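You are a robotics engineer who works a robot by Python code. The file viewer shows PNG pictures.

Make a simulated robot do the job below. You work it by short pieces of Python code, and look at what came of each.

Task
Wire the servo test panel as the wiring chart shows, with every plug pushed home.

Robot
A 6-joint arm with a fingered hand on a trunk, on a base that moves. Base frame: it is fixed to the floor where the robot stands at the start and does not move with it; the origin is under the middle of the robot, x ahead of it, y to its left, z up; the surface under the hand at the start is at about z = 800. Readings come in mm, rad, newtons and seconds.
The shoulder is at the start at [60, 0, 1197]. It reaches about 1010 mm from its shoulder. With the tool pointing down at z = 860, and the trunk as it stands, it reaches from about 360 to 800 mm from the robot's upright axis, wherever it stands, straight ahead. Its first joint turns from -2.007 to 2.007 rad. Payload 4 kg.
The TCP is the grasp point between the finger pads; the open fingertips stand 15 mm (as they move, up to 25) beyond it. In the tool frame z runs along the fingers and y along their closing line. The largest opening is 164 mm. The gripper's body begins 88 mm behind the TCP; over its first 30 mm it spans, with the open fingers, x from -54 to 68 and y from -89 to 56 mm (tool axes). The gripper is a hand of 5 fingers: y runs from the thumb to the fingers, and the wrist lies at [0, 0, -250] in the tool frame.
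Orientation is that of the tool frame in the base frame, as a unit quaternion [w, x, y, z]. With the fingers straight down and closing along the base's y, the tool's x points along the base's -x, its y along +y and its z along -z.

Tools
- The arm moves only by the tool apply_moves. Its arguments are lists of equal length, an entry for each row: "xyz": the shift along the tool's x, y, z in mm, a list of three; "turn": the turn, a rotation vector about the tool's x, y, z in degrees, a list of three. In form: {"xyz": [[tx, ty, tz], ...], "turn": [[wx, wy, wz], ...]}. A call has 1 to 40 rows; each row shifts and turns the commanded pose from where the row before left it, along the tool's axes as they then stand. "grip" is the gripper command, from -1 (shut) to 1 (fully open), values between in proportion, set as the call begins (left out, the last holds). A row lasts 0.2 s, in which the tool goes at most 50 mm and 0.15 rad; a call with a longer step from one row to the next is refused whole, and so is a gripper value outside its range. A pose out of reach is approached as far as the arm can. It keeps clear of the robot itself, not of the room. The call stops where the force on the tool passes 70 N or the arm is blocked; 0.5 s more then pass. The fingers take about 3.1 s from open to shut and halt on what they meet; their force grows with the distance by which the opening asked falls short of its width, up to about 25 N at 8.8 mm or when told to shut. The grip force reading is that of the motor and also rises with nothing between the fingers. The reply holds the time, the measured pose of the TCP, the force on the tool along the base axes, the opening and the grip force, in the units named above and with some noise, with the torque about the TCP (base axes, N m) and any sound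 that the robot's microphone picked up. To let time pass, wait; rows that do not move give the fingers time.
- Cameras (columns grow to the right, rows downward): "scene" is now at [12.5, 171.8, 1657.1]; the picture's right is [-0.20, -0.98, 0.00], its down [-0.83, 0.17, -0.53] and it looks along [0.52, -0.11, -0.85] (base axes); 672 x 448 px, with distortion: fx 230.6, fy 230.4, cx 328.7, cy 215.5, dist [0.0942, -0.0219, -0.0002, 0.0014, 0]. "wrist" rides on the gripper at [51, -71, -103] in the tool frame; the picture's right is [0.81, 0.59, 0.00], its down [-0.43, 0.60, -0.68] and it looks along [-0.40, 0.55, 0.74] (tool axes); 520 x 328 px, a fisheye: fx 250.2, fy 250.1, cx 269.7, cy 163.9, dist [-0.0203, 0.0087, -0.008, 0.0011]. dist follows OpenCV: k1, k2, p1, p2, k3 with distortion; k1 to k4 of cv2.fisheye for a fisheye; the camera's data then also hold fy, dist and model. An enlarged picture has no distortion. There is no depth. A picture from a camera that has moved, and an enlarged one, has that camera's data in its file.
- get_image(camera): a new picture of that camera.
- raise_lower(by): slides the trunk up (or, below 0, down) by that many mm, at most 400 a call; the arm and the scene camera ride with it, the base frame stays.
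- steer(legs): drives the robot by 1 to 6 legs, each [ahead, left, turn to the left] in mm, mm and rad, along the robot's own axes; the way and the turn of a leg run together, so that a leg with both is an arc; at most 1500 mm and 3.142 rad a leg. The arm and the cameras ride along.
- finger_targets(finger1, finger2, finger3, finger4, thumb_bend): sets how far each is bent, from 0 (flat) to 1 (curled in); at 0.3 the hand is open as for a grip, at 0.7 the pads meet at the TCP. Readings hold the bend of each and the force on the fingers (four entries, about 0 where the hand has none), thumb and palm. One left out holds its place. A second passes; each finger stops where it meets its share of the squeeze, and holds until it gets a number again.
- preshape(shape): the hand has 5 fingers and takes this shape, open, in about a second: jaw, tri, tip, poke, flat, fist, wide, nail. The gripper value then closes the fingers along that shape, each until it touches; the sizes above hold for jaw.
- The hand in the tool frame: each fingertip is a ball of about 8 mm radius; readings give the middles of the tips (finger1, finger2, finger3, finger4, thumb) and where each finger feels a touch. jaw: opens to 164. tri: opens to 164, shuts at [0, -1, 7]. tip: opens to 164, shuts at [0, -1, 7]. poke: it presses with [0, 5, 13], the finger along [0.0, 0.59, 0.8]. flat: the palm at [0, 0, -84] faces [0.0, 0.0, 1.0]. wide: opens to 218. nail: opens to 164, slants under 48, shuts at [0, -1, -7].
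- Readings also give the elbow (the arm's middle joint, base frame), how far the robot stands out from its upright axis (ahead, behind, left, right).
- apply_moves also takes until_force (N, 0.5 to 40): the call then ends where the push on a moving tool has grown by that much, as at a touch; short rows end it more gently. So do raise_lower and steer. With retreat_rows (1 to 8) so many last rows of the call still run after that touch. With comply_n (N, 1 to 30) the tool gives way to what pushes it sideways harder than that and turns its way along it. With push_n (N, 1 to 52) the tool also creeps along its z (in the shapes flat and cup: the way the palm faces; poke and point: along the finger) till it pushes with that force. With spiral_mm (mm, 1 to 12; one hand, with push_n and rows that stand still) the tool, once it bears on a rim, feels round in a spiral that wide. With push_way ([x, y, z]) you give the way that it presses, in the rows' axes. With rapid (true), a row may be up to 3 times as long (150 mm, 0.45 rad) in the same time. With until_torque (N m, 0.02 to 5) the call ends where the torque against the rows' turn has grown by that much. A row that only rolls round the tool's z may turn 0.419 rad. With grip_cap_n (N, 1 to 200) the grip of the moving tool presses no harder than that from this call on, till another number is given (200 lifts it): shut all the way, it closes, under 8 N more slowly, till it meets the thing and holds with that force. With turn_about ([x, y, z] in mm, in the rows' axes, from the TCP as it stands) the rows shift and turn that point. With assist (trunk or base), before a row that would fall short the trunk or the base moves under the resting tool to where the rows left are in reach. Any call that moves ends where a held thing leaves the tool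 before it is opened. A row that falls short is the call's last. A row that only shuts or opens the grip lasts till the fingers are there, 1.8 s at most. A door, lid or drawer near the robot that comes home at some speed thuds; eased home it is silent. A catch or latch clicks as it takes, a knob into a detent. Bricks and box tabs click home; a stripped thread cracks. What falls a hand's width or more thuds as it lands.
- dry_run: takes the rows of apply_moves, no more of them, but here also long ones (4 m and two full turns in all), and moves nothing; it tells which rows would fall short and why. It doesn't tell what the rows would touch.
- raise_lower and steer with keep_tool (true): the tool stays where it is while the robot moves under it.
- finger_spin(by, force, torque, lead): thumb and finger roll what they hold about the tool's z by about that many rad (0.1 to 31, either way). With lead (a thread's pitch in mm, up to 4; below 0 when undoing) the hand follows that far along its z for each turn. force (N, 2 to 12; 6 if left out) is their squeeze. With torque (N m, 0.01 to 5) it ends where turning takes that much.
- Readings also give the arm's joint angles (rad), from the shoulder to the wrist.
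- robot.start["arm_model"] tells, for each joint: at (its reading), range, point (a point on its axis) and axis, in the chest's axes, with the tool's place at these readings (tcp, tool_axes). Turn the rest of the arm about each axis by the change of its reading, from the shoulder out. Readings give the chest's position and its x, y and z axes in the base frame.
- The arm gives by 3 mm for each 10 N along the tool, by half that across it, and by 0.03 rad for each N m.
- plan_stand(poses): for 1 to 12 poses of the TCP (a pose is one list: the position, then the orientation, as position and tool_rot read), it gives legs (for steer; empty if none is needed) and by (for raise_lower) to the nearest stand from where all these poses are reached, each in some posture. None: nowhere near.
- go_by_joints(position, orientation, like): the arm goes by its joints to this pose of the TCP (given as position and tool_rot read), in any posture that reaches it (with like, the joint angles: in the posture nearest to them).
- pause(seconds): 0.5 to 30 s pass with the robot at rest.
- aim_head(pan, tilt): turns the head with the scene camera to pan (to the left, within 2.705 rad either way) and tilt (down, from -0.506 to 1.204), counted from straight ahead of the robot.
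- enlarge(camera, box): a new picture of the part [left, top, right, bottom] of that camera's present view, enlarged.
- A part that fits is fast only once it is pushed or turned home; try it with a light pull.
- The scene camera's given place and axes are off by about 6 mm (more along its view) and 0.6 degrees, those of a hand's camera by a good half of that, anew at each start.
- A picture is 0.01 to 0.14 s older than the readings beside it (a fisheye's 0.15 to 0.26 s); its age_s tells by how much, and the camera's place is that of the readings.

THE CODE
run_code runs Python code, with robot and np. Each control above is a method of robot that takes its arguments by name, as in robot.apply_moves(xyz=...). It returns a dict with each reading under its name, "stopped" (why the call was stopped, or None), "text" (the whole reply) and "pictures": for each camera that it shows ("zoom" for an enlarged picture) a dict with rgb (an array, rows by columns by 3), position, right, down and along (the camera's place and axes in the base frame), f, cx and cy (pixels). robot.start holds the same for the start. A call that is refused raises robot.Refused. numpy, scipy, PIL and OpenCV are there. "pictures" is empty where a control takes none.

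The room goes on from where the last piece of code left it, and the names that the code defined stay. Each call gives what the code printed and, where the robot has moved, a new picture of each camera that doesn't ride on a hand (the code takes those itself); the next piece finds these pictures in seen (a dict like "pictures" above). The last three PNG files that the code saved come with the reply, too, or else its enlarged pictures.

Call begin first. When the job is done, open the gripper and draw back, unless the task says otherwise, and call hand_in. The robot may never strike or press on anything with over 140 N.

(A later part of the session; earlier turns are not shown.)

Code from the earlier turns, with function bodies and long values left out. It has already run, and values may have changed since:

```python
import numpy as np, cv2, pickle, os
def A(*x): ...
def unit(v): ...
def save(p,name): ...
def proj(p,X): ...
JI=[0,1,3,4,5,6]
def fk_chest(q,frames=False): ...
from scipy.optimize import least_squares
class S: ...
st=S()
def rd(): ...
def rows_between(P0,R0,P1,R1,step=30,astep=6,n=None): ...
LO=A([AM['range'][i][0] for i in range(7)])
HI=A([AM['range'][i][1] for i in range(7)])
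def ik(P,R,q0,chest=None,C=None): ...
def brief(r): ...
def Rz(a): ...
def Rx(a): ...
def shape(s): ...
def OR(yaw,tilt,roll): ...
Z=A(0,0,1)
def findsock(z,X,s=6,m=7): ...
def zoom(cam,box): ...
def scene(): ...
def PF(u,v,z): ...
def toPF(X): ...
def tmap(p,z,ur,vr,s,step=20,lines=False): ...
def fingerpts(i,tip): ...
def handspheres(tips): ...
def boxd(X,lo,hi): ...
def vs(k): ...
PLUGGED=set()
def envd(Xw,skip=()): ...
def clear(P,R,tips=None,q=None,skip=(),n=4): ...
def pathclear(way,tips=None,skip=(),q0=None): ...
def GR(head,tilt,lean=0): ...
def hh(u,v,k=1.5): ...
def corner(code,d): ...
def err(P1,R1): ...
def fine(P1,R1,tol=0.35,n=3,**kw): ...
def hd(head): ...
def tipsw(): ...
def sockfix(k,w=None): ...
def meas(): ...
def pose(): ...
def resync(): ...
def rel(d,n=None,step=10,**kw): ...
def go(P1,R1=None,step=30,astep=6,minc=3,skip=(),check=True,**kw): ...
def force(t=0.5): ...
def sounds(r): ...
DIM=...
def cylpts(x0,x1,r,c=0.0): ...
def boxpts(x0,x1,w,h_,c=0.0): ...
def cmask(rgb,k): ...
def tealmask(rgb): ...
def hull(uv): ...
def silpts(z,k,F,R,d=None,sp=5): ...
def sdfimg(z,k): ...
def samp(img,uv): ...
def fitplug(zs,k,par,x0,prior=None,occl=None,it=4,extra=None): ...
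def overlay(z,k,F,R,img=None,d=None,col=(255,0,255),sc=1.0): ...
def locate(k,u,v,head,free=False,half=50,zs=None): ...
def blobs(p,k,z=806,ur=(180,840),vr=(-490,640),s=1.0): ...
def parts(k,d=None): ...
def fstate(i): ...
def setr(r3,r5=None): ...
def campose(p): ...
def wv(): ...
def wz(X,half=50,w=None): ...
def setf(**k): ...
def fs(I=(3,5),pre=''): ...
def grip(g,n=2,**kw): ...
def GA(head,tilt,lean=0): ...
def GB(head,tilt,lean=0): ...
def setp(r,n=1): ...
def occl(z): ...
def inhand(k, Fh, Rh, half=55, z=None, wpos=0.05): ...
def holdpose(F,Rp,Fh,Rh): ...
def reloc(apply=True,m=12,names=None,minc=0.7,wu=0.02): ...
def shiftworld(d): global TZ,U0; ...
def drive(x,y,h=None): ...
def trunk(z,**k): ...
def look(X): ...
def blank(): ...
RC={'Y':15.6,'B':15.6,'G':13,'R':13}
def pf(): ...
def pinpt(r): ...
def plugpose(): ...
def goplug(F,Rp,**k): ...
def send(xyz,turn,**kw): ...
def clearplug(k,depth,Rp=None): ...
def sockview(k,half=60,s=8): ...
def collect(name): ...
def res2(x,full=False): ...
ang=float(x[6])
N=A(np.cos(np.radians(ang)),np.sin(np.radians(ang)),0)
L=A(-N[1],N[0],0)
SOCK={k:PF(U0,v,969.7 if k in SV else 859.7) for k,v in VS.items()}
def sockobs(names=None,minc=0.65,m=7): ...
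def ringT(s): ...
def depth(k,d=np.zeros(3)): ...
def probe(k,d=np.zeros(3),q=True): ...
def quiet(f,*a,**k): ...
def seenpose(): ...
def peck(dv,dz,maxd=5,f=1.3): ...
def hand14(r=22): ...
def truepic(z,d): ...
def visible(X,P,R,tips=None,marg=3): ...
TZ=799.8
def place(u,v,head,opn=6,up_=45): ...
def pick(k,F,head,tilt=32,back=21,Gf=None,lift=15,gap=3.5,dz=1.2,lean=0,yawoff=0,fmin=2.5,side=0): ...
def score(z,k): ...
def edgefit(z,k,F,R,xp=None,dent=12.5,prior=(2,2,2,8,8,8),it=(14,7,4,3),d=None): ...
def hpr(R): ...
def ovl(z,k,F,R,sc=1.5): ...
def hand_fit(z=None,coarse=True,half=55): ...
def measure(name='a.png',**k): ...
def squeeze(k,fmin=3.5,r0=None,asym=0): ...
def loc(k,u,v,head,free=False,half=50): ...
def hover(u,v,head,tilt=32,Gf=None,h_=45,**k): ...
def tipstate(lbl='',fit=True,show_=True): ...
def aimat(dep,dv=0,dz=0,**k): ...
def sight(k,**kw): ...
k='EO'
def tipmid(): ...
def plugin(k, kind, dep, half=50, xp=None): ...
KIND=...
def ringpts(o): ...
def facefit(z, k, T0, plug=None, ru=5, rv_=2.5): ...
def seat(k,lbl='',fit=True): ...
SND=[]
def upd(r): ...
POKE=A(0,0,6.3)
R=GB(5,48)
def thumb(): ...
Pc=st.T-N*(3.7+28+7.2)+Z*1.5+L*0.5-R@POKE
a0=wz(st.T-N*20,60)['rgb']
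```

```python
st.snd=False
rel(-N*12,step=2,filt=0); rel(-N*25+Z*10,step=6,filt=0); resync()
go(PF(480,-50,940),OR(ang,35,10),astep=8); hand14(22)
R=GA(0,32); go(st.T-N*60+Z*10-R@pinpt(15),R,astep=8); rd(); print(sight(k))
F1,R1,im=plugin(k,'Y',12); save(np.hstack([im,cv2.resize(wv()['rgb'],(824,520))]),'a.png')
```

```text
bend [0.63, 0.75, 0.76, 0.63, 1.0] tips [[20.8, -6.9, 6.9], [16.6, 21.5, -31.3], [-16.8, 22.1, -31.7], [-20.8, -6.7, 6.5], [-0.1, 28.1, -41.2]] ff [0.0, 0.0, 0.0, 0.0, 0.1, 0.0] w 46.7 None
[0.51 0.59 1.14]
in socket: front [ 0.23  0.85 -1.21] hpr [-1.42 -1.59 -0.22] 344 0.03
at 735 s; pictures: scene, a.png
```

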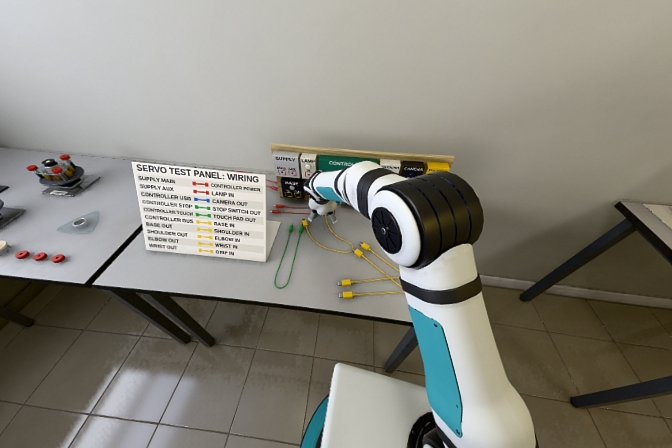

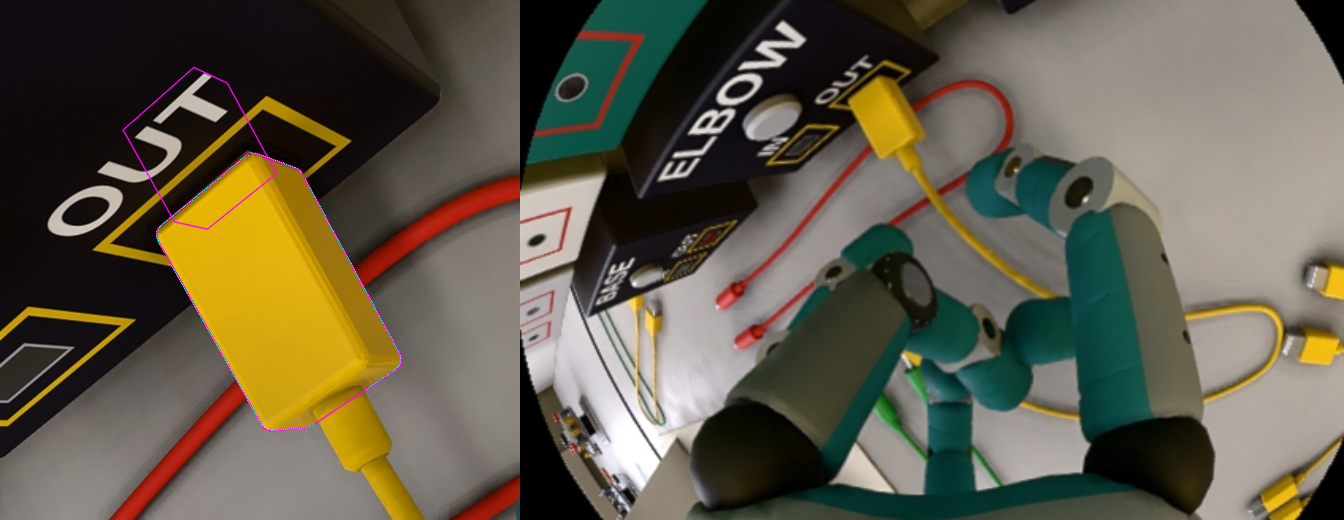

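```python
PLUGGED.add('EO')
lib25=r'''
def solve(P,R,j7=None,chest=None):
    ch=A(st.r['chest position']) if chest is None else chest; C=np.array(st.r['chest axes']).T; wv_=C.T@(A(P)-R[:,2]*250-ch); j1=-np.arctan2(wv_[1],wv_[0]-59); out=[]
    for j5 in (0,1.2,-1.2):
        q,e,m=ik(P,R,[j1,0.4,0,1.7,j5,0.7,0],chest=ch)
        if e>1: continue
        q=(q+np.pi)%(2*np.pi)-np.pi
        if q[5]<0: q[5]*=-1; q[4]=(q[4]+2*np.pi)%(2*np.pi)-np.pi; q[6]=(q[6]+2*np.pi)%(2*np.pi)-np.pi
        if q[3]>0: out.append((float(np.min(np.minimum(q-LO,HI-q)[JI])),q))
    return max(out,key=lambda t:t[0]) if out else (-9,None)
def jway(P1,R1,start=None,q0=None):
    P0,R0=start or pose(); q0=A(st.r['joint angles']) if q0 is None else q0; m,q1=solve(P1,R1)
    if m<0.02: raise Exception(f'no posture {m} {q1}')
    C=np.array(st.r['chest axes']).T; n=max(2,int(np.abs(q1-q0).max()/0.25)+1); way=[(P0,R0)]
    for i in range(1,n):
        t=i/n; way.append((P0+(A(P1)-P0)*t,C@fk_chest(q0+(q1-q0)*t)[1]))
    return way+[(A(P1),R1)]
def runway(way,step=30,astep=7.5,minc=5,skip=(),**kw):
    c=pathclear(way,skip=skip)
    if c['margin']<0.01 or c['err']>1 or c['dq']>0.7 or c['clear'][0]<minc: raise Exception(f'path bad {c}')
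    xyz=[];turn=[]
    for (Pa,Ra),(Pb,Rb) in zip(way[:-1],way[1:]):
        a,b=rows_between(Pa,Ra,A(Pb),Rb,step,astep); xyz+=a; turn+=b
    for i in range(0,len(xyz),40):
        r=send(xyz[i:i+40],turn[i:i+40],**kw)
        if r['stopped']: raise Exception('stopped '+r['stopped'])
    return r
def jgo(P1,R1,**k): return runway(jway(P1,R1),**k)
def sockobs(names=None,minc=0.6,m=7):
    w=wv(); out=[]; P,R=pose()
    for k,X in SOCK.items():
        if (names and k not in names): continue
        u,v=proj(w,X); d=unit(X-w['position'])
        if not(40<u<480 and 14<v<314) or d@N<0.18 or d@w['along']<0.3 or np.linalg.norm(X-w['position'])>330 or visible(X,P,R)[0]<0: continue
        hw=min(max(1.4*250*27/np.linalg.norm(X-w['position']),32),75)
        u0=min(max(u-hw,0),520-2*hw); v0=min(max(v-hw,0),328-2*hw)
        z=campose(zoom('wrist',[u0,v0,u0+2*hw,v0+2*hw])); Y,c=findsock(z,X+(st.T-SOCK[st.sk] if getattr(st,'sk',None) else 0),m=m)
        if c>minc: out.append((k,unit(Y-z['position']),c,z))
    return w,out
def sight(k,**kw):
    if getattr(st,'sk',None)!=k: st.sk=k; st.T=SOCK[k].copy()
    w,ob=sockobs(None,0.6,9); p=w['position']; d0=toPF(st.T-SOCK[k])
    if not ob: print('no sight'); return None
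    def f(x): return np.r_[np.ravel([np.cross(SOCK[n]+PF(*x)-p,d)*(1 if c>0.75 else 0.5) for n,d,c,z in ob])/0.08,(x-d0)/1.0]
    s=least_squares(f,d0,loss='soft_l1',f_scale=2); st.d=s.x; st.T=SOCK[k]+PF(*s.x)
    print('sight',s.x,'rms %.2f'%(f(s.x)[:-3].std()*0.08),' '.join(n for n,d,c,z in ob)); return s.x
def relsure(d,**k):
    P1=pose()[0]+A(d); r=quiet(rel,d,**k)
    if r['stopped'] and 'left the tool' in r['stopped']: r=quiet(rel,P1-pose()[0],**k)
    return r
def pick(k,F,head,tilt=32,back=21,Gf=None,lift=8,gap=3.5,dz=1.6,lean=0,yawoff=0,side=0,firm=None,asym=0):
    Gf=Gf or GA; a=hd(head); Rg=Gf(head+yawoff,tilt,lean); G=A(F)-a*back+np.cross(Z,a)*side; G[2]=TZ+10.5
    setp(RC[k]+gap); Pg=G-Rg@pinpt(RC[k])
    go(Pg+Z*22,Rg); quiet(go,Pg+Z*4.5,Rg,check=False,step=5,until_force=4)
    r=quiet(rel,-Z*10,step=0.8,until_force=1.5); zs=[toPF(t)[2] for t in tipsw()][0::3]; print('touch z',np.round(zs,1),pf(),end=' ')
    if min(zs)>TZ+12.5: print('stands on something'); return False
    relsure(Z*dz); rd(); st.z0=wz(A(F)-a*8,55)
    if not squeeze(k,2.5,asym=asym): return False
    P,R=pose(); st.k=k; st.Rh=R.T@Rz(ang+head); st.Fh=pinpt(RC[k])+st.Rh@A(back,0,0)+R.T@Z*(TZ+DIM[k]['H']/2-(P+R@pinpt(RC[k]))[2])
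    rel(Z*lift,step=4); rd()
    if min(pf())<1.5: print('lost it'); return False
    if firm: hand_fit(); setp(firm); rd()
    measure(); return min(pf())>1.5
def approach(k,via=True):
    st.sk=k; st.T=SOCK[k].copy()
    if via:
        F,Rp_=plugpose(); goplug(PF(toPF(F)[0],toPF(F)[1],max(toPF(F)[2],850)),Rp_); aimat(-70)
    aimat(-27,step=12); rd(); sight(k); hand_fit()
    aimat(-11,step=8,minc=0); rd(); sight(k); tipstate('at -11')
    if st.inf['n']<50: raise Exception('plug not seen')
    aimat(-3,step=4,minc=-3); rd(); return seat(k,'at -3')
def pushin(k,goal=5.0,n=16,minc=0.0,fmax=9,skip=()):
    gap,t,e=seat(k,show_=False); x0=st.rel[0]; stall=0
    for i in range(n):
        lev=st.rel[0]+DIM[st.k]['Lm']
        if t[0]<1.2: corr=-L*np.clip(t[1],-1,1)*0.7*(t[0]<-0.5)
        else: corr=L*np.clip(np.radians(e[0])*lev*0.7,-0.9,0.9)-Z*np.clip(np.radians(e[1])*lev*0.7,-0.9,0.9)
        rel(N*1.5+corr,n=2,filt=0); rd(); g0=gap; gap,t,e=seat(k,show_=False); c=clear(*pose(),skip=skip)[0]; f=toPF(st.r['mean force'])
        print(f"gap {gap:.1f} tip{t[1:]} hpr{np.round(e,1)} x{st.rel[0]:.1f} z{st.rel[2]:.1f} F{np.round(f,1)}",c[0] if c[0]<3 else '')
        if gap<goal: return 'in'
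        if t[0]<1.3 and f[0]<-3.2: return 'rim'
        if st.rel[0]<x0-5 or min(pf())<1.5: return 'slip'
        if c[0]<minc: return 'near '+c[1]
        if f[0]<-fmax: return 'force'
    return 'steps'
def seat(k,lbl='',show_=True):
    F,Rp_=hand_fit(half=60); q,du,dv=facefit(st.z,k,st.T,(F,Rp_)); f=toPF(st.r.get('mean force') or st.r['ft_force'])
    T=st.T+(N*du+L*dv if q>8 else -N*0.25*f[0]); t=toPF(F+Rp_[:,0]*DIM[st.k]['Lm']-T); e=hpr(Rp_); gap=-(F-T)@N
    if show_: print(lbl,'gap %.1f'%gap,'tip',t,'hpr',e,'pinch',st.rel,'F',f,pf(),'face q%.0f %.1f %.1f'%(q,du,dv))
    st.gap=gap; return gap,t,e
def letgo(k,opn=5):
    f=toPF(st.r['mean force']); rel(N*max(f[0]*0.55,-4.5),n=2,filt=0); setp(RC[st.k]+opn); relsure(-N*(DIM[st.k]['L']-st.rel[0]+14)+Z*3,step=4); rd(); resync()
    sight(k); F1,R1,im=plugin(k,st.k,DIM[st.k]['Lm']-st.gap); st.gap=-(F1-st.T)@N; return im
POKE=A(0,0,6.3)
def poke(k,R=None,gap=None,fmax=30,dz=1.0,dv=0.0,skip=(),stage=None):
    kind=KIND[k]; gap=st.gap if gap is None else gap; Lb=DIM[kind]['L']; R=GB(0,48) if R is None else R
    T=SOCK[k].copy(); Pc=T-N*(gap+Lb+7)+Z*dz+L*dv-R@POKE; PLUGGED.discard(k)
    Ps=Pc-N*45+Z*45 if stage is None else stage
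    rel(-N*15+Z*35,step=12); jgo(Ps,R); shape('poke'); rd()
    go(Pc-N*24+Z*7,R,step=12,skip=skip); rd(); st.sk=None; d=sight(k)
    if d is not None: Pc=Pc+PF(*d)
    st.snd=False; go(Pc-N*14,R,step=3,skip=skip); P0=pose()[0]
    c=clear(Pc+N*(gap+1),R,skip=skip)[0]
    if c[0]<1: raise Exception(f'poke not clear {c}')
    log=[]
    for i in range(24):
        quiet(rel,N*2,n=3,filt=0); f=force(); P,Rm=meas(); th=toPF(P+Rm@A(st.r['fingertips'][4])-st.T); log.append(f'{th[0]:.0f}:{-f[0]:.0f}')
        if st.snd or f[0]<-fmax or abs(f[1])>6 or abs(f[2])>7 or th[0]>-Lb-2.5: break
    ok=st.snd
    if ok: quiet(rel,N*1.0,n=2,filt=0); f=force()
    print('poke',' '.join(log),'end',th,f,'SNAP' if ok else 'NO SNAP')
    quiet(rel,-N*14,step=2.5,filt=0); quiet(rel,-N*25+Z*12,step=6,filt=0); resync(); rel(-N*15+Z*35,step=12)
    if ok: PLUGGED.add(k)
    return ok
def overview(ur=(180,680),vr=(-490,200),s=1.5,name='m.png'):
    sc=scene(); uv=proj(sc,[PF(u,v,800) for u in ur for v in vr]); b=[max(uv[:,0].min(),0),max(uv[:,1].min()-25,0),min(uv[:,0].max(),672),min(uv[:,1].max(),448)]
    z=zoom('scene',b); img=tmap(z,804,ur,vr,s,50,True); save(img,name); return z
'''
open('lib25.py','w').write(lib25); exec(lib25)
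rel(-N*40+Z*60,step=15); go(PF(400,-200,1100),GA(-20,25)); drive(-130,20); look(PF(450,-200,800))
jgo(PF(380,-430,1120),GA(20,25)); z=overview()
```

```text
drive None [-128.0, 27.0, 0.012]
Traceback (most recent call last):
  File "code84", line 123, in <module>
    jgo(PF(380,-430,1120),GA(20,25)); z=overview()
    ~~~^^^^^^^^^^^^^^^^^^^^^^^^^^^^^
Exception: no posture -0.025294745959946408 [0.87 0.5  0.   1.09 0.43 1.44 1.79]
at 743 s; pictures: scene
```

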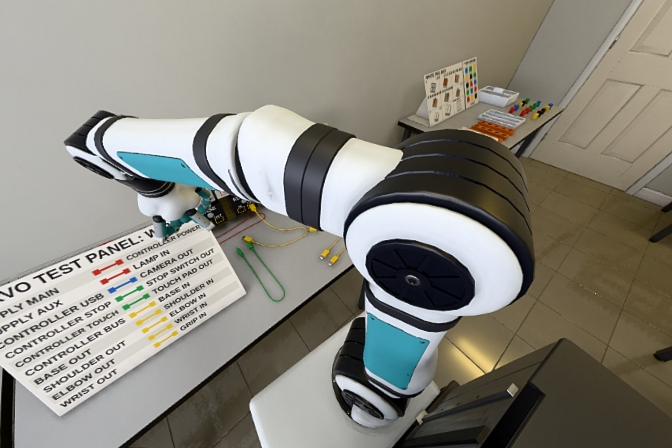

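```python
print(clear(*pose(),q=st.r['joint angles']))
_drive=drive
def drive(x,y,h=None,minc=40):
    X,Y,H=st.r['robot x, y, heading']; P,R=pose(); c=min(clear(P+A(x-X,y-Y,0)*t,R)[0] for t in np.linspace(0,1,15))
    if c[0]<minc: raise Exception(f'drive not clear {c}')
    return _drive(x,y,h)
rel(Z*40,step=20)
jgo(PF(400,-420,1100),GA(-25,30)); look(PF(450,-200,800)); z=overview(); print(brief(st.r))
```

```text
[(47.0, 'chart', 'f4l2'), (193.2, 'upper', 'f4l2'), (218.2, 'board', 'f4l1'), (223.8, 'lamp', 'f1l2')]
stopped=None position=[442.5, -378.4, 1100.7] ft_force=[0.4, 0.6, 0.1] joint angles=[0.756, 0.262, 0.0, 1.508, 0.265, 0.899, 2.613]
at 759 s; pictures: scene, m.png
```

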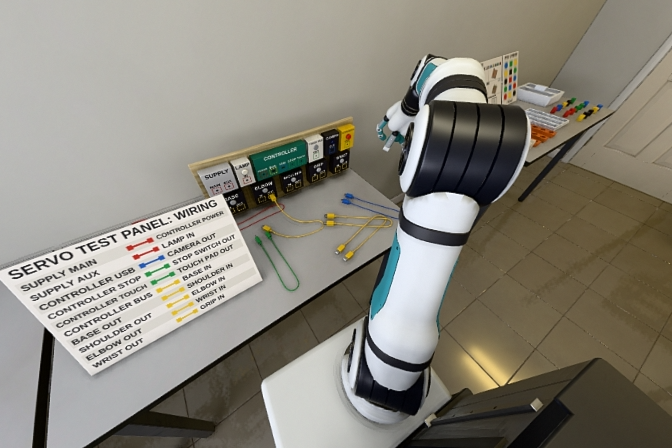

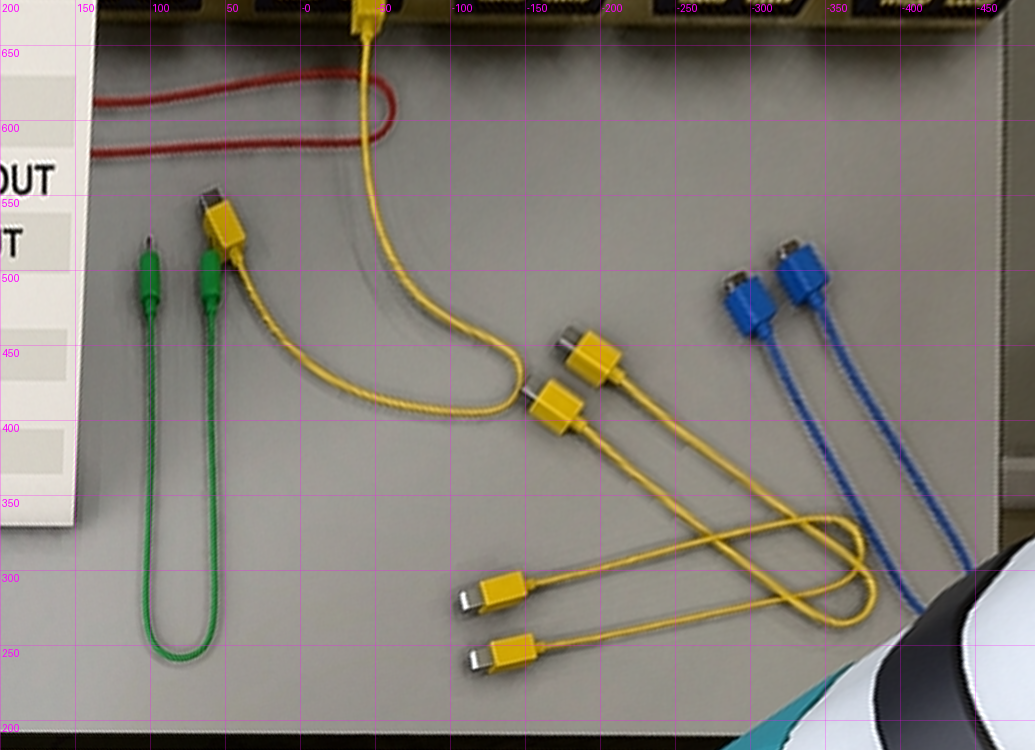

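```python
def hov(u,v,head,tilt=32,Gf=None,h_=45,back=55,**k):
    R=(Gf or GA)(head,tilt); P=PF(u,v,TZ+10+h_)-hd(head)*back-R@pinpt(15); P0,R0=pose()
    if np.linalg.norm(P-P0)>120: jgo(P+Z*max(40,min(120,P0[2]-P[2])),R,**k)
    jgo(P,R,**k); rd()
hov(451,-184,52)
F,head,im=loc('Y',451,-184,52); save(im,'b.png')
for kk in ['WO','GI']:
    R=GA(0,32); print(kk,solve(SOCK[kk]-N*21-R@pinpt(15),R))
ok=pick('Y',F,head,firm=10.3,side=-1); print(ok,brief(st.r))
```

```text
loc [ 444.66 -188.75  805.86] [55.01 -0.01 -0.12] 281 0.026
WO (0.6483132811218426, array([0.6 , 0.93, 0.  , 1.07, 0.51, 0.77, 2.14]))
GI (0.7594182695510749, array([0.39, 0.66, 0.  , 1.53, 0.54, 0.5 , 2.24]))
touch z [809.9 809.1] (0.5, 0.6) squeeze r=13.2  f1[15.34  0.36  7.  ] F=5.3 t=[8.7, -4.0, 7.3] f4[14.96 -0.23  7.1 ] F=5.6 t=[-7.9, -4.1, 7.5] ft [1.0, 0.4, 0.5]
plug [ 440.41 -188.51  811.6 ] hpr [66.15 -0.68 -3.91] from pinch [18.37  0.06 -4.54] n 133 0.015 F (6.3, 6.3)
True stopped=None position=[450.2, -166.2, 821.9] ft_force=[0.0, 0.4, -0.2] joint angles=[0.607, 0.613, 0.0, 1.745, 0.695, 0.969, 1.026]
at 774 s; pictures: scene, b.png, a.png
```

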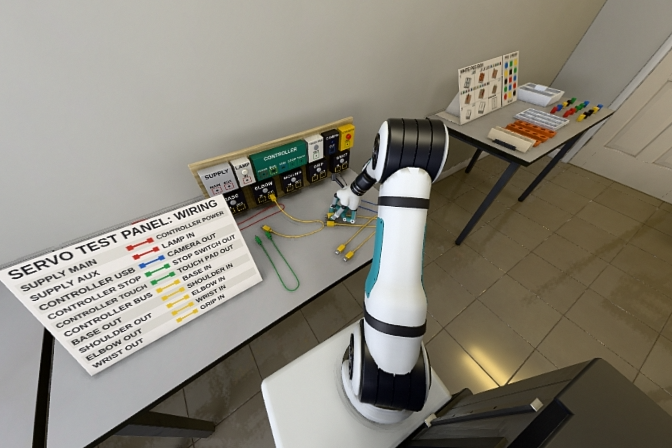

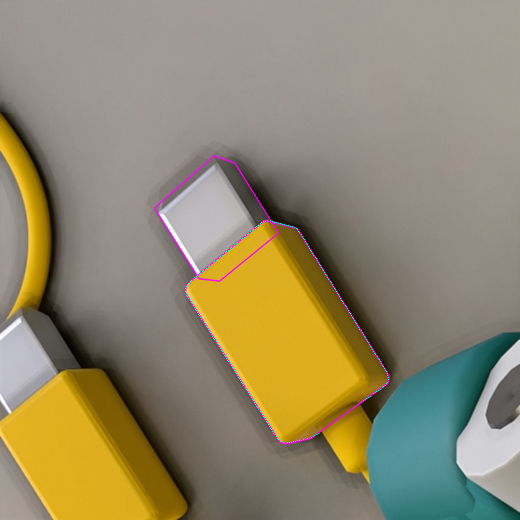

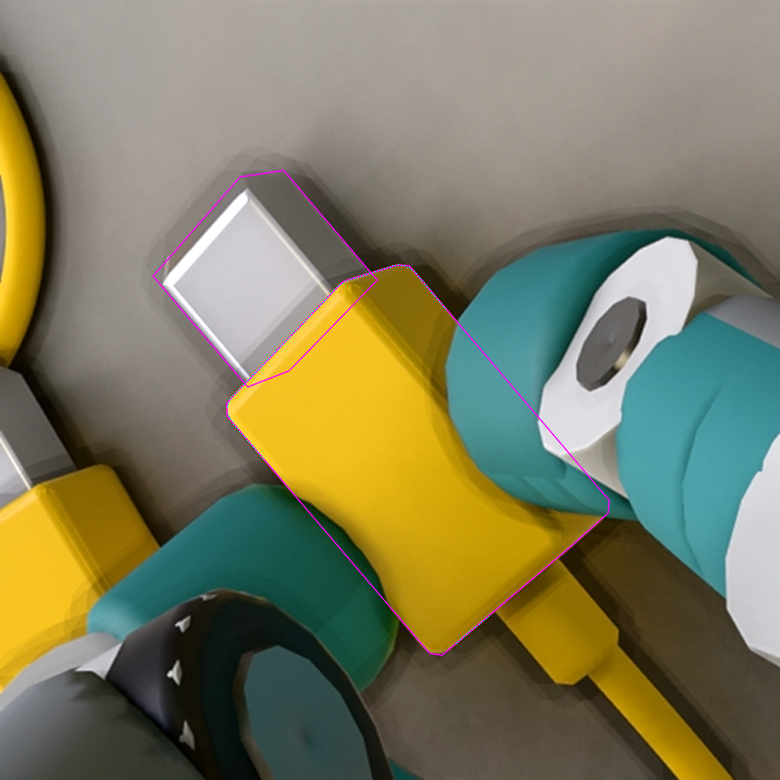

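```python
fs((1,4))
lib26=r'''
def pick(k,F,head,tilt=32,back=21,Gf=None,lift=8,gap=3.5,dz=1.8,lean=0,yawoff=0,side=0,r0=None,asym=0):
    Gf=Gf or GA; a=hd(head); Rg=Gf(head+yawoff,tilt,lean); G=A(F)-a*back+np.cross(Z,a)*side; G[2]=TZ+10.5
    setp(RC[k]+gap); Pg=G-Rg@pinpt(RC[k])
    go(Pg+Z*22,Rg); quiet(go,Pg+Z*4.5,Rg,check=False,step=5,until_force=4)
    r=quiet(rel,-Z*10,step=0.8,until_force=1.5); zs=[toPF(t)[2] for t in tipsw()][0::3]; print('touch z',np.round(zs,1),pf(),end=' ')
    if min(zs)>TZ+12.5: print('stands on something'); return False
    relsure(Z*dz); rd(); st.z0=wz(A(F)-a*8,55)
    if not squeeze(k,2.5,r0=r0,asym=asym): return False
    P,R=pose(); st.k=k; st.Rh=R.T@Rz(ang+head); st.Fh=pinpt(RC[k])+st.Rh@A(back,0,0)+R.T@Z*(TZ+DIM[k]['H']/2-(P+R@pinpt(RC[k]))[2])
    rel(Z*lift,step=4); rd()
    if min(pf())<1.5: print('lost it'); return False
    measure(); fs((1,4)); return min(pf())>1.5
def place(u,v,head,opn=6,up_=30,via=14):
    k=st.k; Rp_=Rz(ang+head); F=PF(u,v,TZ+DIM[k]['H']/2)
    if DIM[k]['round']:
        Rc=plugpose()[1]; e=hpr(Rc); Rp_=Rp_@Rx(e[2])
    P1,R1=holdpose(F,Rp_,st.Fh,st.Rh)
    go(P1+Z*via,R1); quiet(go,P1+Z*0.3,R1,check=False,step=3,until_force=1.5)
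    setp(RC[k]+opn); relsure(Z*up_,step=15)
'''
open('lib26.py','w').write(lib26); exec(lib26)
rel(Z*20); place(530,-215,25); hov(530,-215,25)
F,head,im=loc('Y',530,-215,25)
ok=pick('Y',F,head,r0=10.3); print(ok)
```

```text
f1[13.97 -0.93  9.6 ] F=6.3 t=[7.9, -3.8, 9.4] f4[14.96 -4.44  8.2 ] F=6.3 t=[-9.1, -1.8, 8.6] ft [0.0, 0.4, -0.2]
loc [ 528.67 -215.04  804.91] [29.78 -0.04 -0.23] 239 0.022
touch z [812.3 812.2] (0.0, 0.0) squeeze r=10.3  f1[14.55  0.52 10.4 ] F=7.4 t=[8.4, -4.2, 10.2] f4[14.27 -0.43 10.5 ] F=7.5 t=[-8.9, -4.4, 10.4] ft [-0.4, -1.0, 3.5]
plug [ 527.3  -213.98  812.72] hpr [41.83 -0.   -0.86] from pinch [20.34 -0.12 -5.21] n 120 0.022 F (5.9, 5.9)
 f1[16.7  -0.25 10.2 ] F=5.9 t=[10.4, -4.4, 8.6] f4[11.52 -1.43  8.9 ] F=5.9 t=[-5.6, -2.3, 8.8] ft [0.0, 0.0, -0.7]
True
at 790 s; pictures: scene, a.png
```

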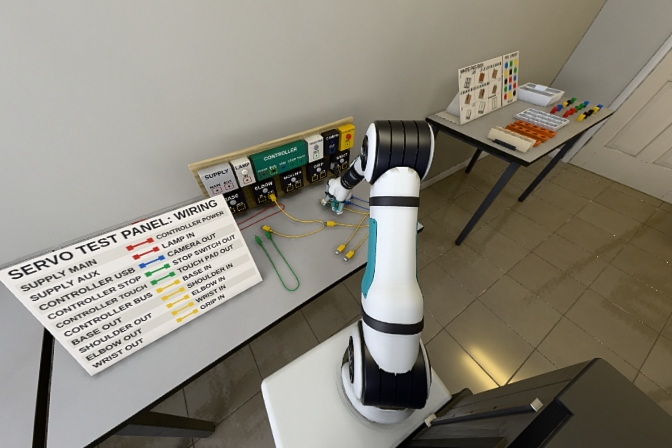

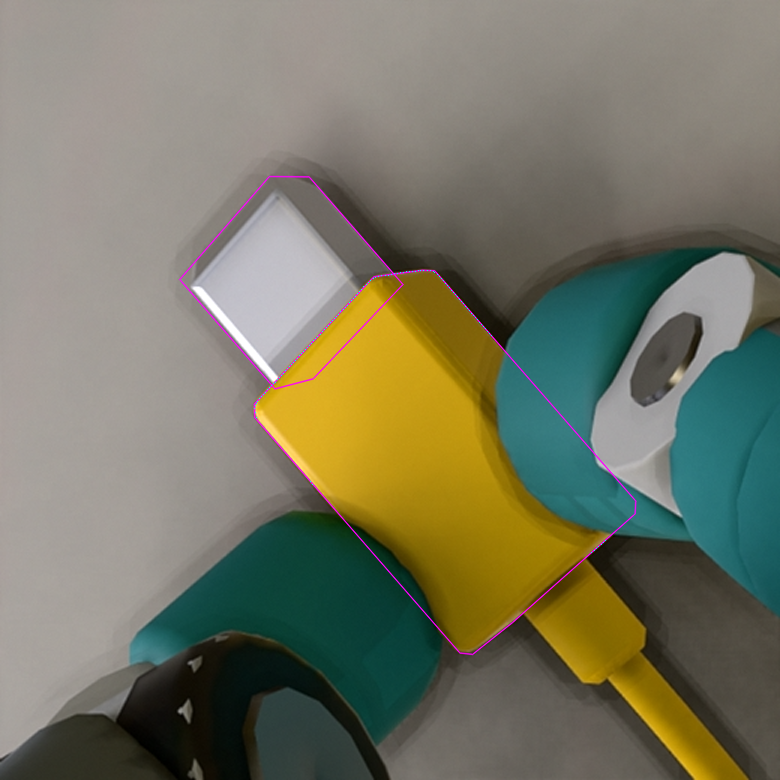

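```python
k='WO'; approach(k); res_=pushin(k); print(res_); save(ovl(st.z,'Y',*plugpose()),'a.png')
```

```text
sight [0.52 0.14 0.55] rms 0.07 GI GO WI WO
sight [0.33 0.68 0.21] rms 0.06 SS GI GO WI WO
at -11 tip [-11.08  -0.75   0.  ] hpr [-0.09  0.17 -0.02] pinch [20.69 -0.44 -5.98] F [-0.08  0.24  0.25] (5.9, 5.9) t 795.8
at -3 gap 15.7 tip [-3.41 -0.39 -0.1 ] hpr [-0.12 -0.05 -0.29] pinch [20.69 -0.38 -6.09] F [-0.05 -0.14 -0.26] (5.9, 5.9) face q36 0.4 0.2
gap 13.8 tip[ 0.01 -0.11] hpr[-0.1 -0.1 -0.2] x20.7 z-6.1 F[0.3 0.  0.2] 
gap 12.9 tip[ 0.51 -0.11] hpr[-0.1 -0.1 -0.3] x20.7 z-6.1 F[-0.1 -0.1 -0.4] 
gap 11.0 tip[ 0.62 -0.45] hpr[ 0.8  0.7 -0.3] x21.0 z-5.8 F[-0.4  0.4  0. ] 
gap 10.4 tip[-0.14 -0.79] hpr[ 0.6  0.4 -0.5] x20.5 z-6.0 F[-1.2  0.3 -0.1] 
gap 9.9 tip[ 0.03 -0.92] hpr[ 0.4  0.2 -0.3] x20.1 z-6.1 F[-2.4 -0.   0.3] 
gap 9.1 tip[ 1.13 -1.09] hpr[-0.3 -0.5 -0.2] x21.2 z-6.5 F[-2.9 -0.7  1. ] 
gap 8.5 tip[ 0.82 -1.11] hpr[0.2 0.4 0.2] x20.6 z-6.2 F[-4.1 -0.1  0.6] 
gap 6.5 tip[ 1.16 -1.03] hpr[-1.4 -1.  -0.4] x20.9 z-6.8 F[-2.7 -0.4  0.7] 
gap 6.1 tip[ 0.96 -0.54] hpr[0.5 0.1 0.3] x19.9 z-6.0 F[-4.4  0.1  0.7] 
gap 5.8 tip[ 0.75 -0.94] hpr[0.7 0.6 0.8] x19.5 z-6.2 F[-5.8  0.1  0.7] 2.9
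gap 5.3 tip[ 1.12 -2.  ] hpr[0.1 0.8 0.2] x18.7 z-6.9 F[-6.6 -0.3  0.7] 1.5
gap 4.5 tip[ 0.73 -0.86] hpr[-1.9 -0.1 -0.5] x16.3 z-6.0 F[-4.1 -0.3  0.5] 0.1
in
at 810 s; pictures: scene, a.png
```

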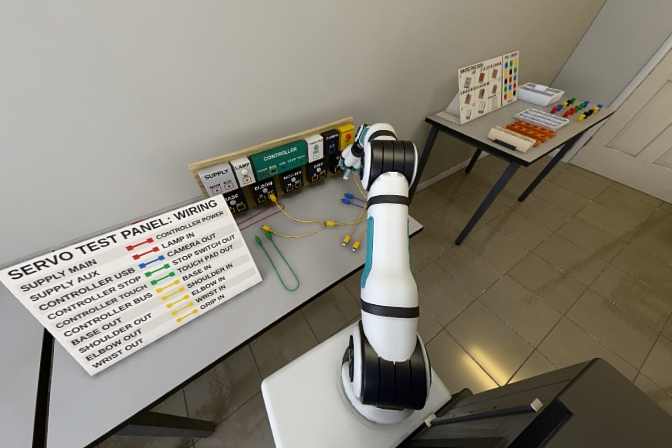

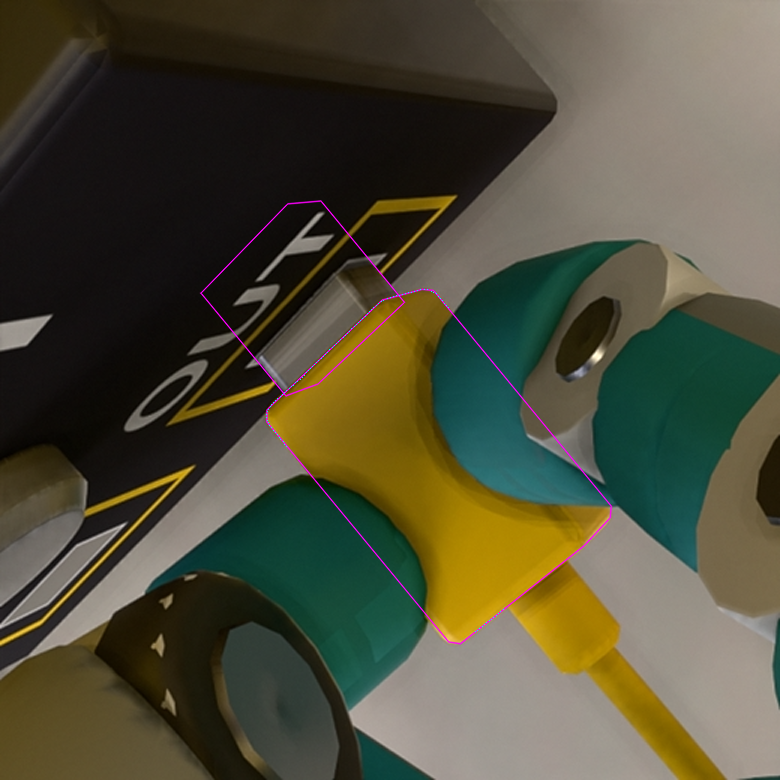

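```python
im=letgo(k); ok=poke(k); print(brief(st.r)); blank()
```

```text
sight [-0.02  0.24  0.01] rms 0.03 TP SS GI GO WI
in socket: front [-4.27  0.77 -0.68] hpr [-2.14  0.39 -1.18] 337 0.032
sight [-0.91  0.62 -0.15] rms 0.07 SS GI GO
poke -51:3 -49:5 -48:5 -47:7 -46:8 -44:8 end [-43.57  -0.51  -0.06] [-7.95  0.58 -0.32] SNAP
stopped=None position=[565.9, -353.2, 909.7] ft_force=[-0.5, -1.4, -0.4] joint angles=[0.737, 0.663, 0.0, 1.531, 1.15, 0.649, -1.689]
at 842 s; pictures: scene
```

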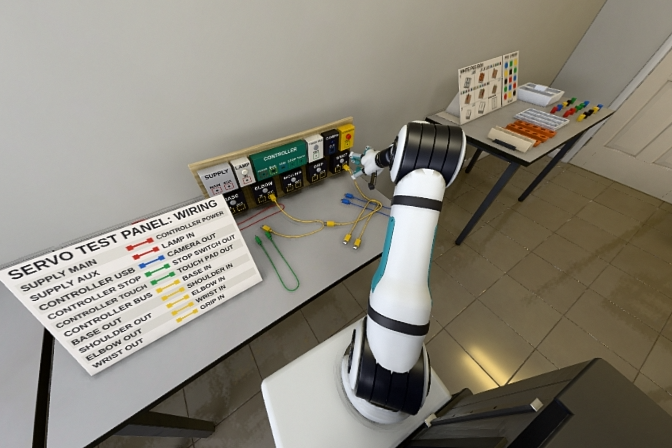

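```python
print(SND[-3:])
def verify(k,R=None,off=None,name='a.png'):
    R=GA(0,32) if R is None else R; P=SOCK[k]-N*75+Z*25-R@pinpt(15)+(0 if off is None else off)
    jgo(P,R); rd(); st.sk=None; sight(k); F1,R1,im=plugin(k,KIND[k],DIM[KIND[k]]['Lm'])
    if name: save(im,name)
    return -(F1-st.T)@N
hand14(22); verify('WO')
```

```text
[(769.2, {'stopped in row 1': 'the held thing left the tool; the commanded pose is now the measured one'}, []), (786.3, {'stopped in row 7': "the force on the tool changed by as much as was asked; the commanded pose now lies on the row's line, as far along as the tool got"}, []), (835.3, {'heard': 'snap'}, ['heard: snap'])]
bend [0.63, 0.75, 0.76, 0.63, 1.0] tips [[21.0, -5.6, 6.5], [16.6, 21.5, -31.3], [-16.8, 22.1, -31.7], [-21.4, -7.1, 7.6], [-0.6, 28.0, -39.5]] ff [0.1, 0.1, 0.0, 0.1, 0.0, 0.0] w 47.1 None
sight [ 1.6  -0.85  0.91] rms 0.03 GI GO WI
in socket: front [ 0.48  0.5  -1.1 ] hpr [-0.92 -0.85  0.23] 309 0.035
at 857 s; pictures: scene, a.png
```

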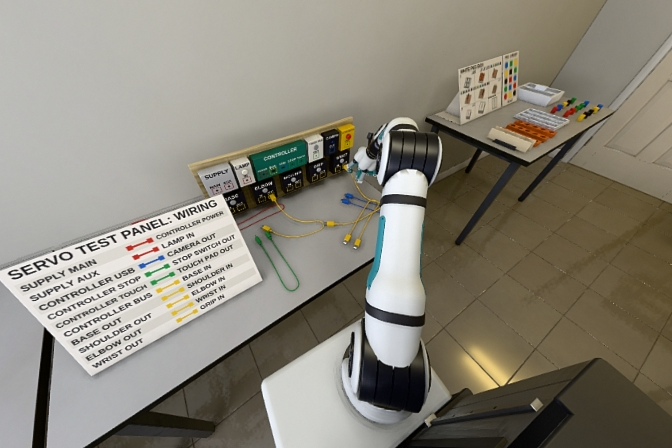

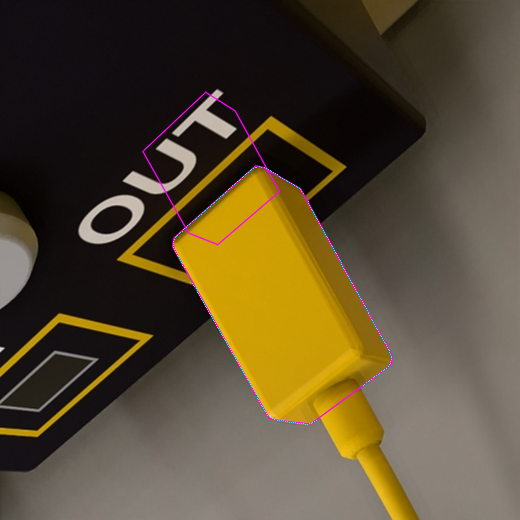

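```python
def upd(r):
    if 'position' in r:
        st.r=r
        if 'heard' in r: SND.append((r['time'],r['heard'])); st.snd=True; print('!! heard',r['heard'],r['time'])
    return r
SND=[(717.7,'snap'),(835.3,'snap')]
def park():
    rel(-N*40+Z*70,step=20); X,Y,H=st.r['robot x, y, heading']; b=toPF((X,Y,0))
    jgo(PF(b[0]+500,b[1]-440,1100),GA(-20,30))
park(); z=overview()
```

```text
at 860 s; pictures: scene, m.png
```

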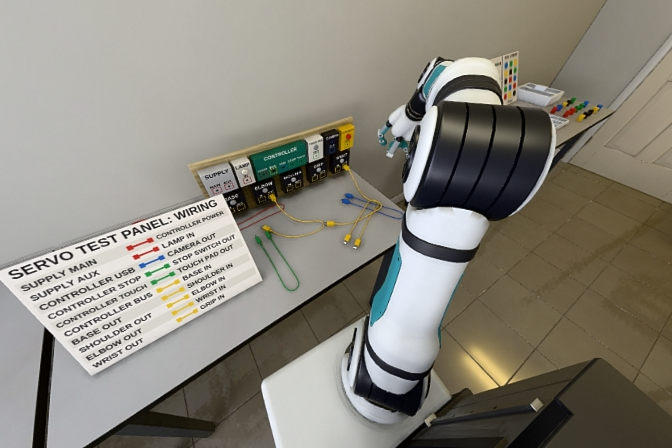

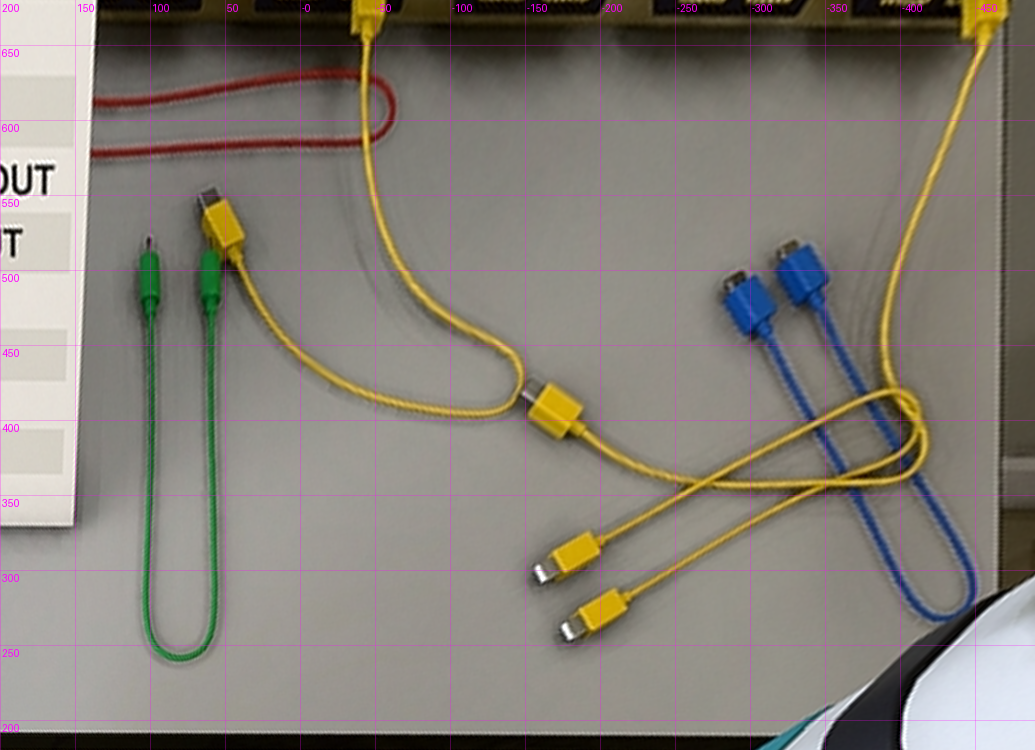

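```python
hov(400,-350,10,h_=90,back=50)
w=wv(); z=wz(PF(385,-345,803),110,w); save(tmap(z,804,(310,470),(-450,-240),5,50),'a.png')
```

```text
at 864 s; pictures: scene, a.png
```

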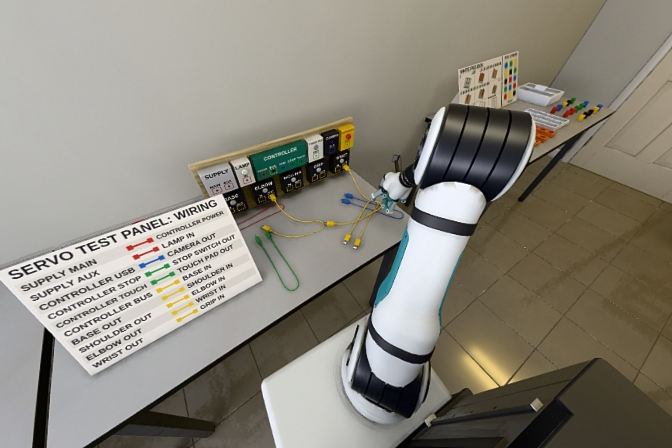

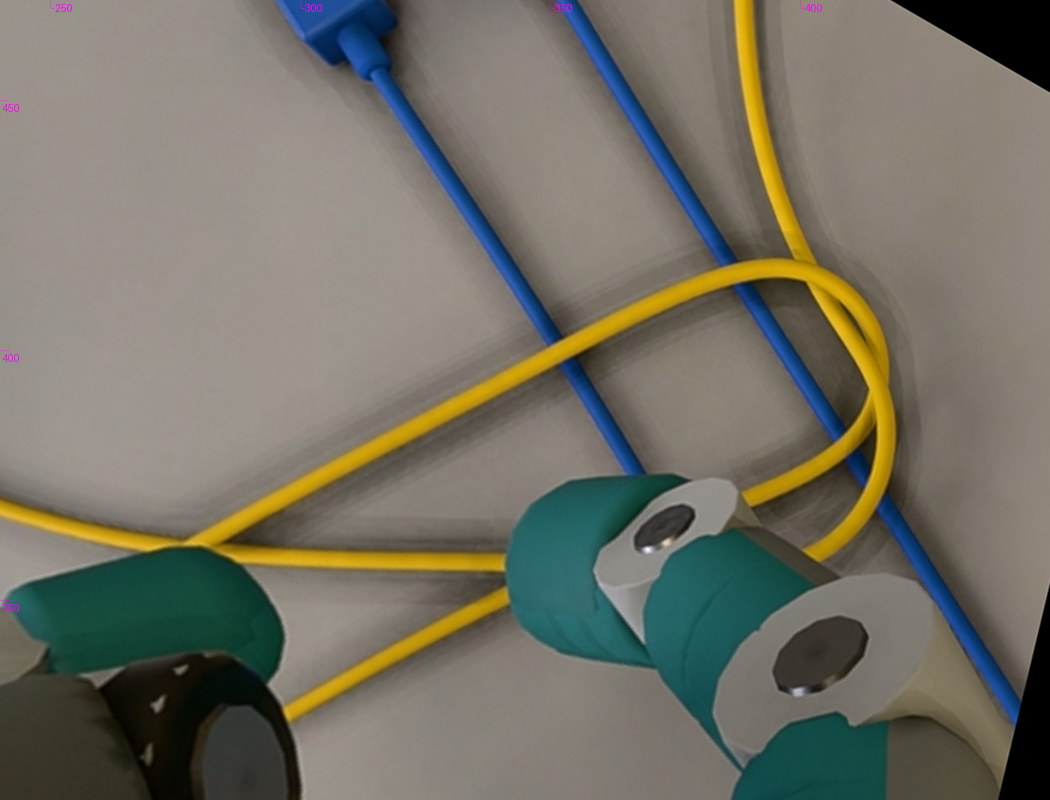

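```python
hov(412,-163,55)
F,head,im=loc('Y',412,-163,55); save(im,'b.png')
ok=pick('Y',F,head,r0=12.3)
if ok:
    k='GI'; approach(k); res_=pushin(k,goal=6); print(res_); save(ovl(st.z,'Y',*plugpose()),'a.png')
```

```text
loc [ 410.25 -164.14  803.77] [55.12  0.01 -0.21] 277 0.026
touch z [809.4 809.2] (1.4, 0.1) squeeze r=12.3  f1[14.43  1.22  8.3 ] F=8.9 t=[8.6, -2.5, 9.6] f4[14.13  0.46  8.  ] F=9.0 t=[-10.4, -2.8, 10.5] ft [0.4, -0.1, 3.4]
plug [ 410.12 -166.29  812.23] hpr [49.46  1.27 -0.37] from pinch [20.25  0.45 -4.2 ] n 142 0.017 F (6.9, 6.8)
 f1[13.36  2.24  7.  ] F=6.9 t=[8.4, -3.3, 7.9] f4[15.44 -1.34  7.8 ] F=6.8 t=[-8.9, -2.7, 7.7] ft [0.2, -0.3, 0.0]
sight [ 1.29  0.11 -0.49] rms 0.03 SI SO GI GO
sight [ 1.01 -0.    0.33] rms 0.03 SO GI GO
at -11 tip [-10.68   0.26  -0.79] hpr [-0.03  0.11 -0.01] pinch [20.15  0.52 -4.52] F [ 0.25 -0.21  0.11] (7.0, 6.8) t 883.5
at -3 gap 15.5 tip [-3.2   0.18 -0.17] hpr [ 0.01  0.05 -0.37] pinch [20.18  0.59 -4.68] F [-0.1  -0.25 -0.06] (6.9, 6.8) face q33 0.2 -0.2
gap 14.6 tip[-0.2  -0.16] hpr[ 0.  -0.  -0.4] x20.2 z-4.7 F[ 0.  -0.1 -0. ] 
gap 13.1 tip[ 0.68 -0.14] hpr[-0.  -0.1 -0.2] x20.2 z-4.7 F[-0.2 -0.1 -0.3] 
gap 11.6 tip[ 0.54 -0.12] hpr[ 0.1 -0.2 -0.4] x20.2 z-4.8 F[0.  0.1 0.3] 
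gap 10.6 tip[ 0.77 -1.62] hpr[ 0.4  2.1 -0.6] x20.1 z-4.5 F[-1.4  0.3 -0.2] 
gap 9.7 tip[ 0.74 -1.07] hpr[-0.  -0.5 -0.8] x19.3 z-4.5 F[-3.  -0.1 -0.2] 
gap 9.3 tip[ 0.71 -1.07] hpr[-1.  -0.3 -1. ] x19.0 z-4.6 F[-3.2  0.3  0.7] 
gap 7.2 tip[ 1.06 -1.79] hpr[-0.   0.8 -1.5] x19.6 z-4.5 F[-2.4 -0.1  0.2] 
gap 6.5 tip[ 0.91 -1.77] hpr[-0.5  0.2 -1.3] x19.4 z-4.5 F[-4.1 -0.   0.7] 1.9
gap 6.0 tip[ 0.88 -1.67] hpr[ 0.  -0.2 -1.5] x18.8 z-4.0 F[-5.3  0.3  0.4] 0.4
in
at 896 s; pictures: scene, b.png, a.png
```

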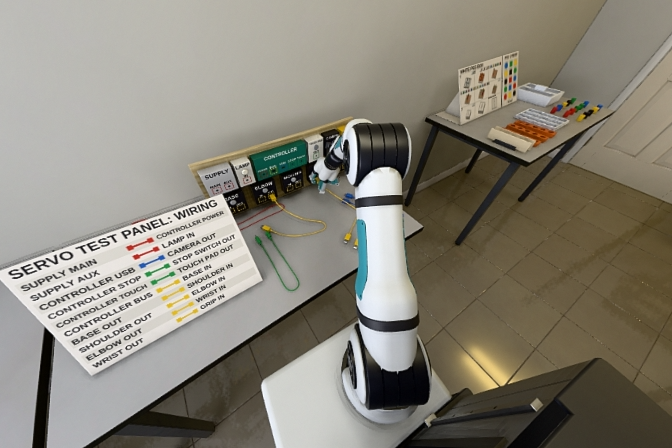

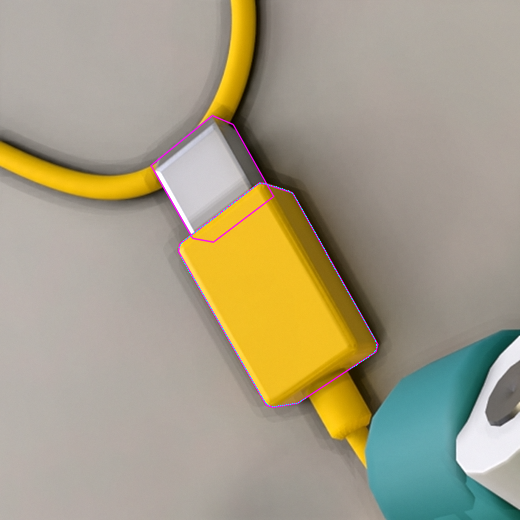

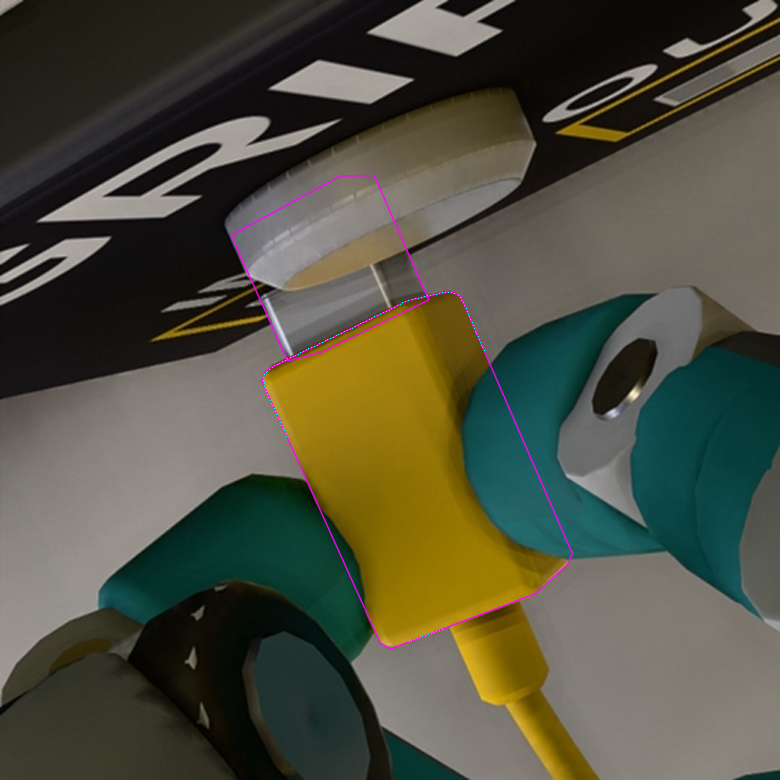

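```python
im=letgo(k); ok=poke(k); hand14(22); verify(k); park(); z=overview()
```

```text
sight [ 1.39  0.65 -0.07] rms 0.02 TP SO GI GO
in socket: front [-5.83  0.35 -0.77] hpr [-0.17 -0.99 -1.77] 347 0.018
sight [ 0.06  1.16 -0.99] rms 0.01 TP SI
poke -54:3 -51:3 -50:4 -49:5 -47:7 -48:9 -44:10 -43:8 end [-42.57   0.58  -0.44] [-9.18 -0.01 -1.2 ] SNAP
bend [0.63, 0.75, 0.75, 0.63, 1.0] tips [[21.6, -7.0, 7.9], [16.6, 21.5, -31.3], [-16.8, 22.1, -31.7], [-22.4, -7.3, 6.8], [-0.6, 27.8, -39.8]] ff [0.0, 0.1, 0.0, 0.0, 0.0, 0.1] w 47.7 None
sight [ 2.09 -1.28 -0.53] rms 0.02 SI SO
in socket: front [-0.02  0.6  -1.19] hpr [-1.39 -0.6  -0.28] 305 0.032
at 948 s; pictures: scene, a.png, m.png
```

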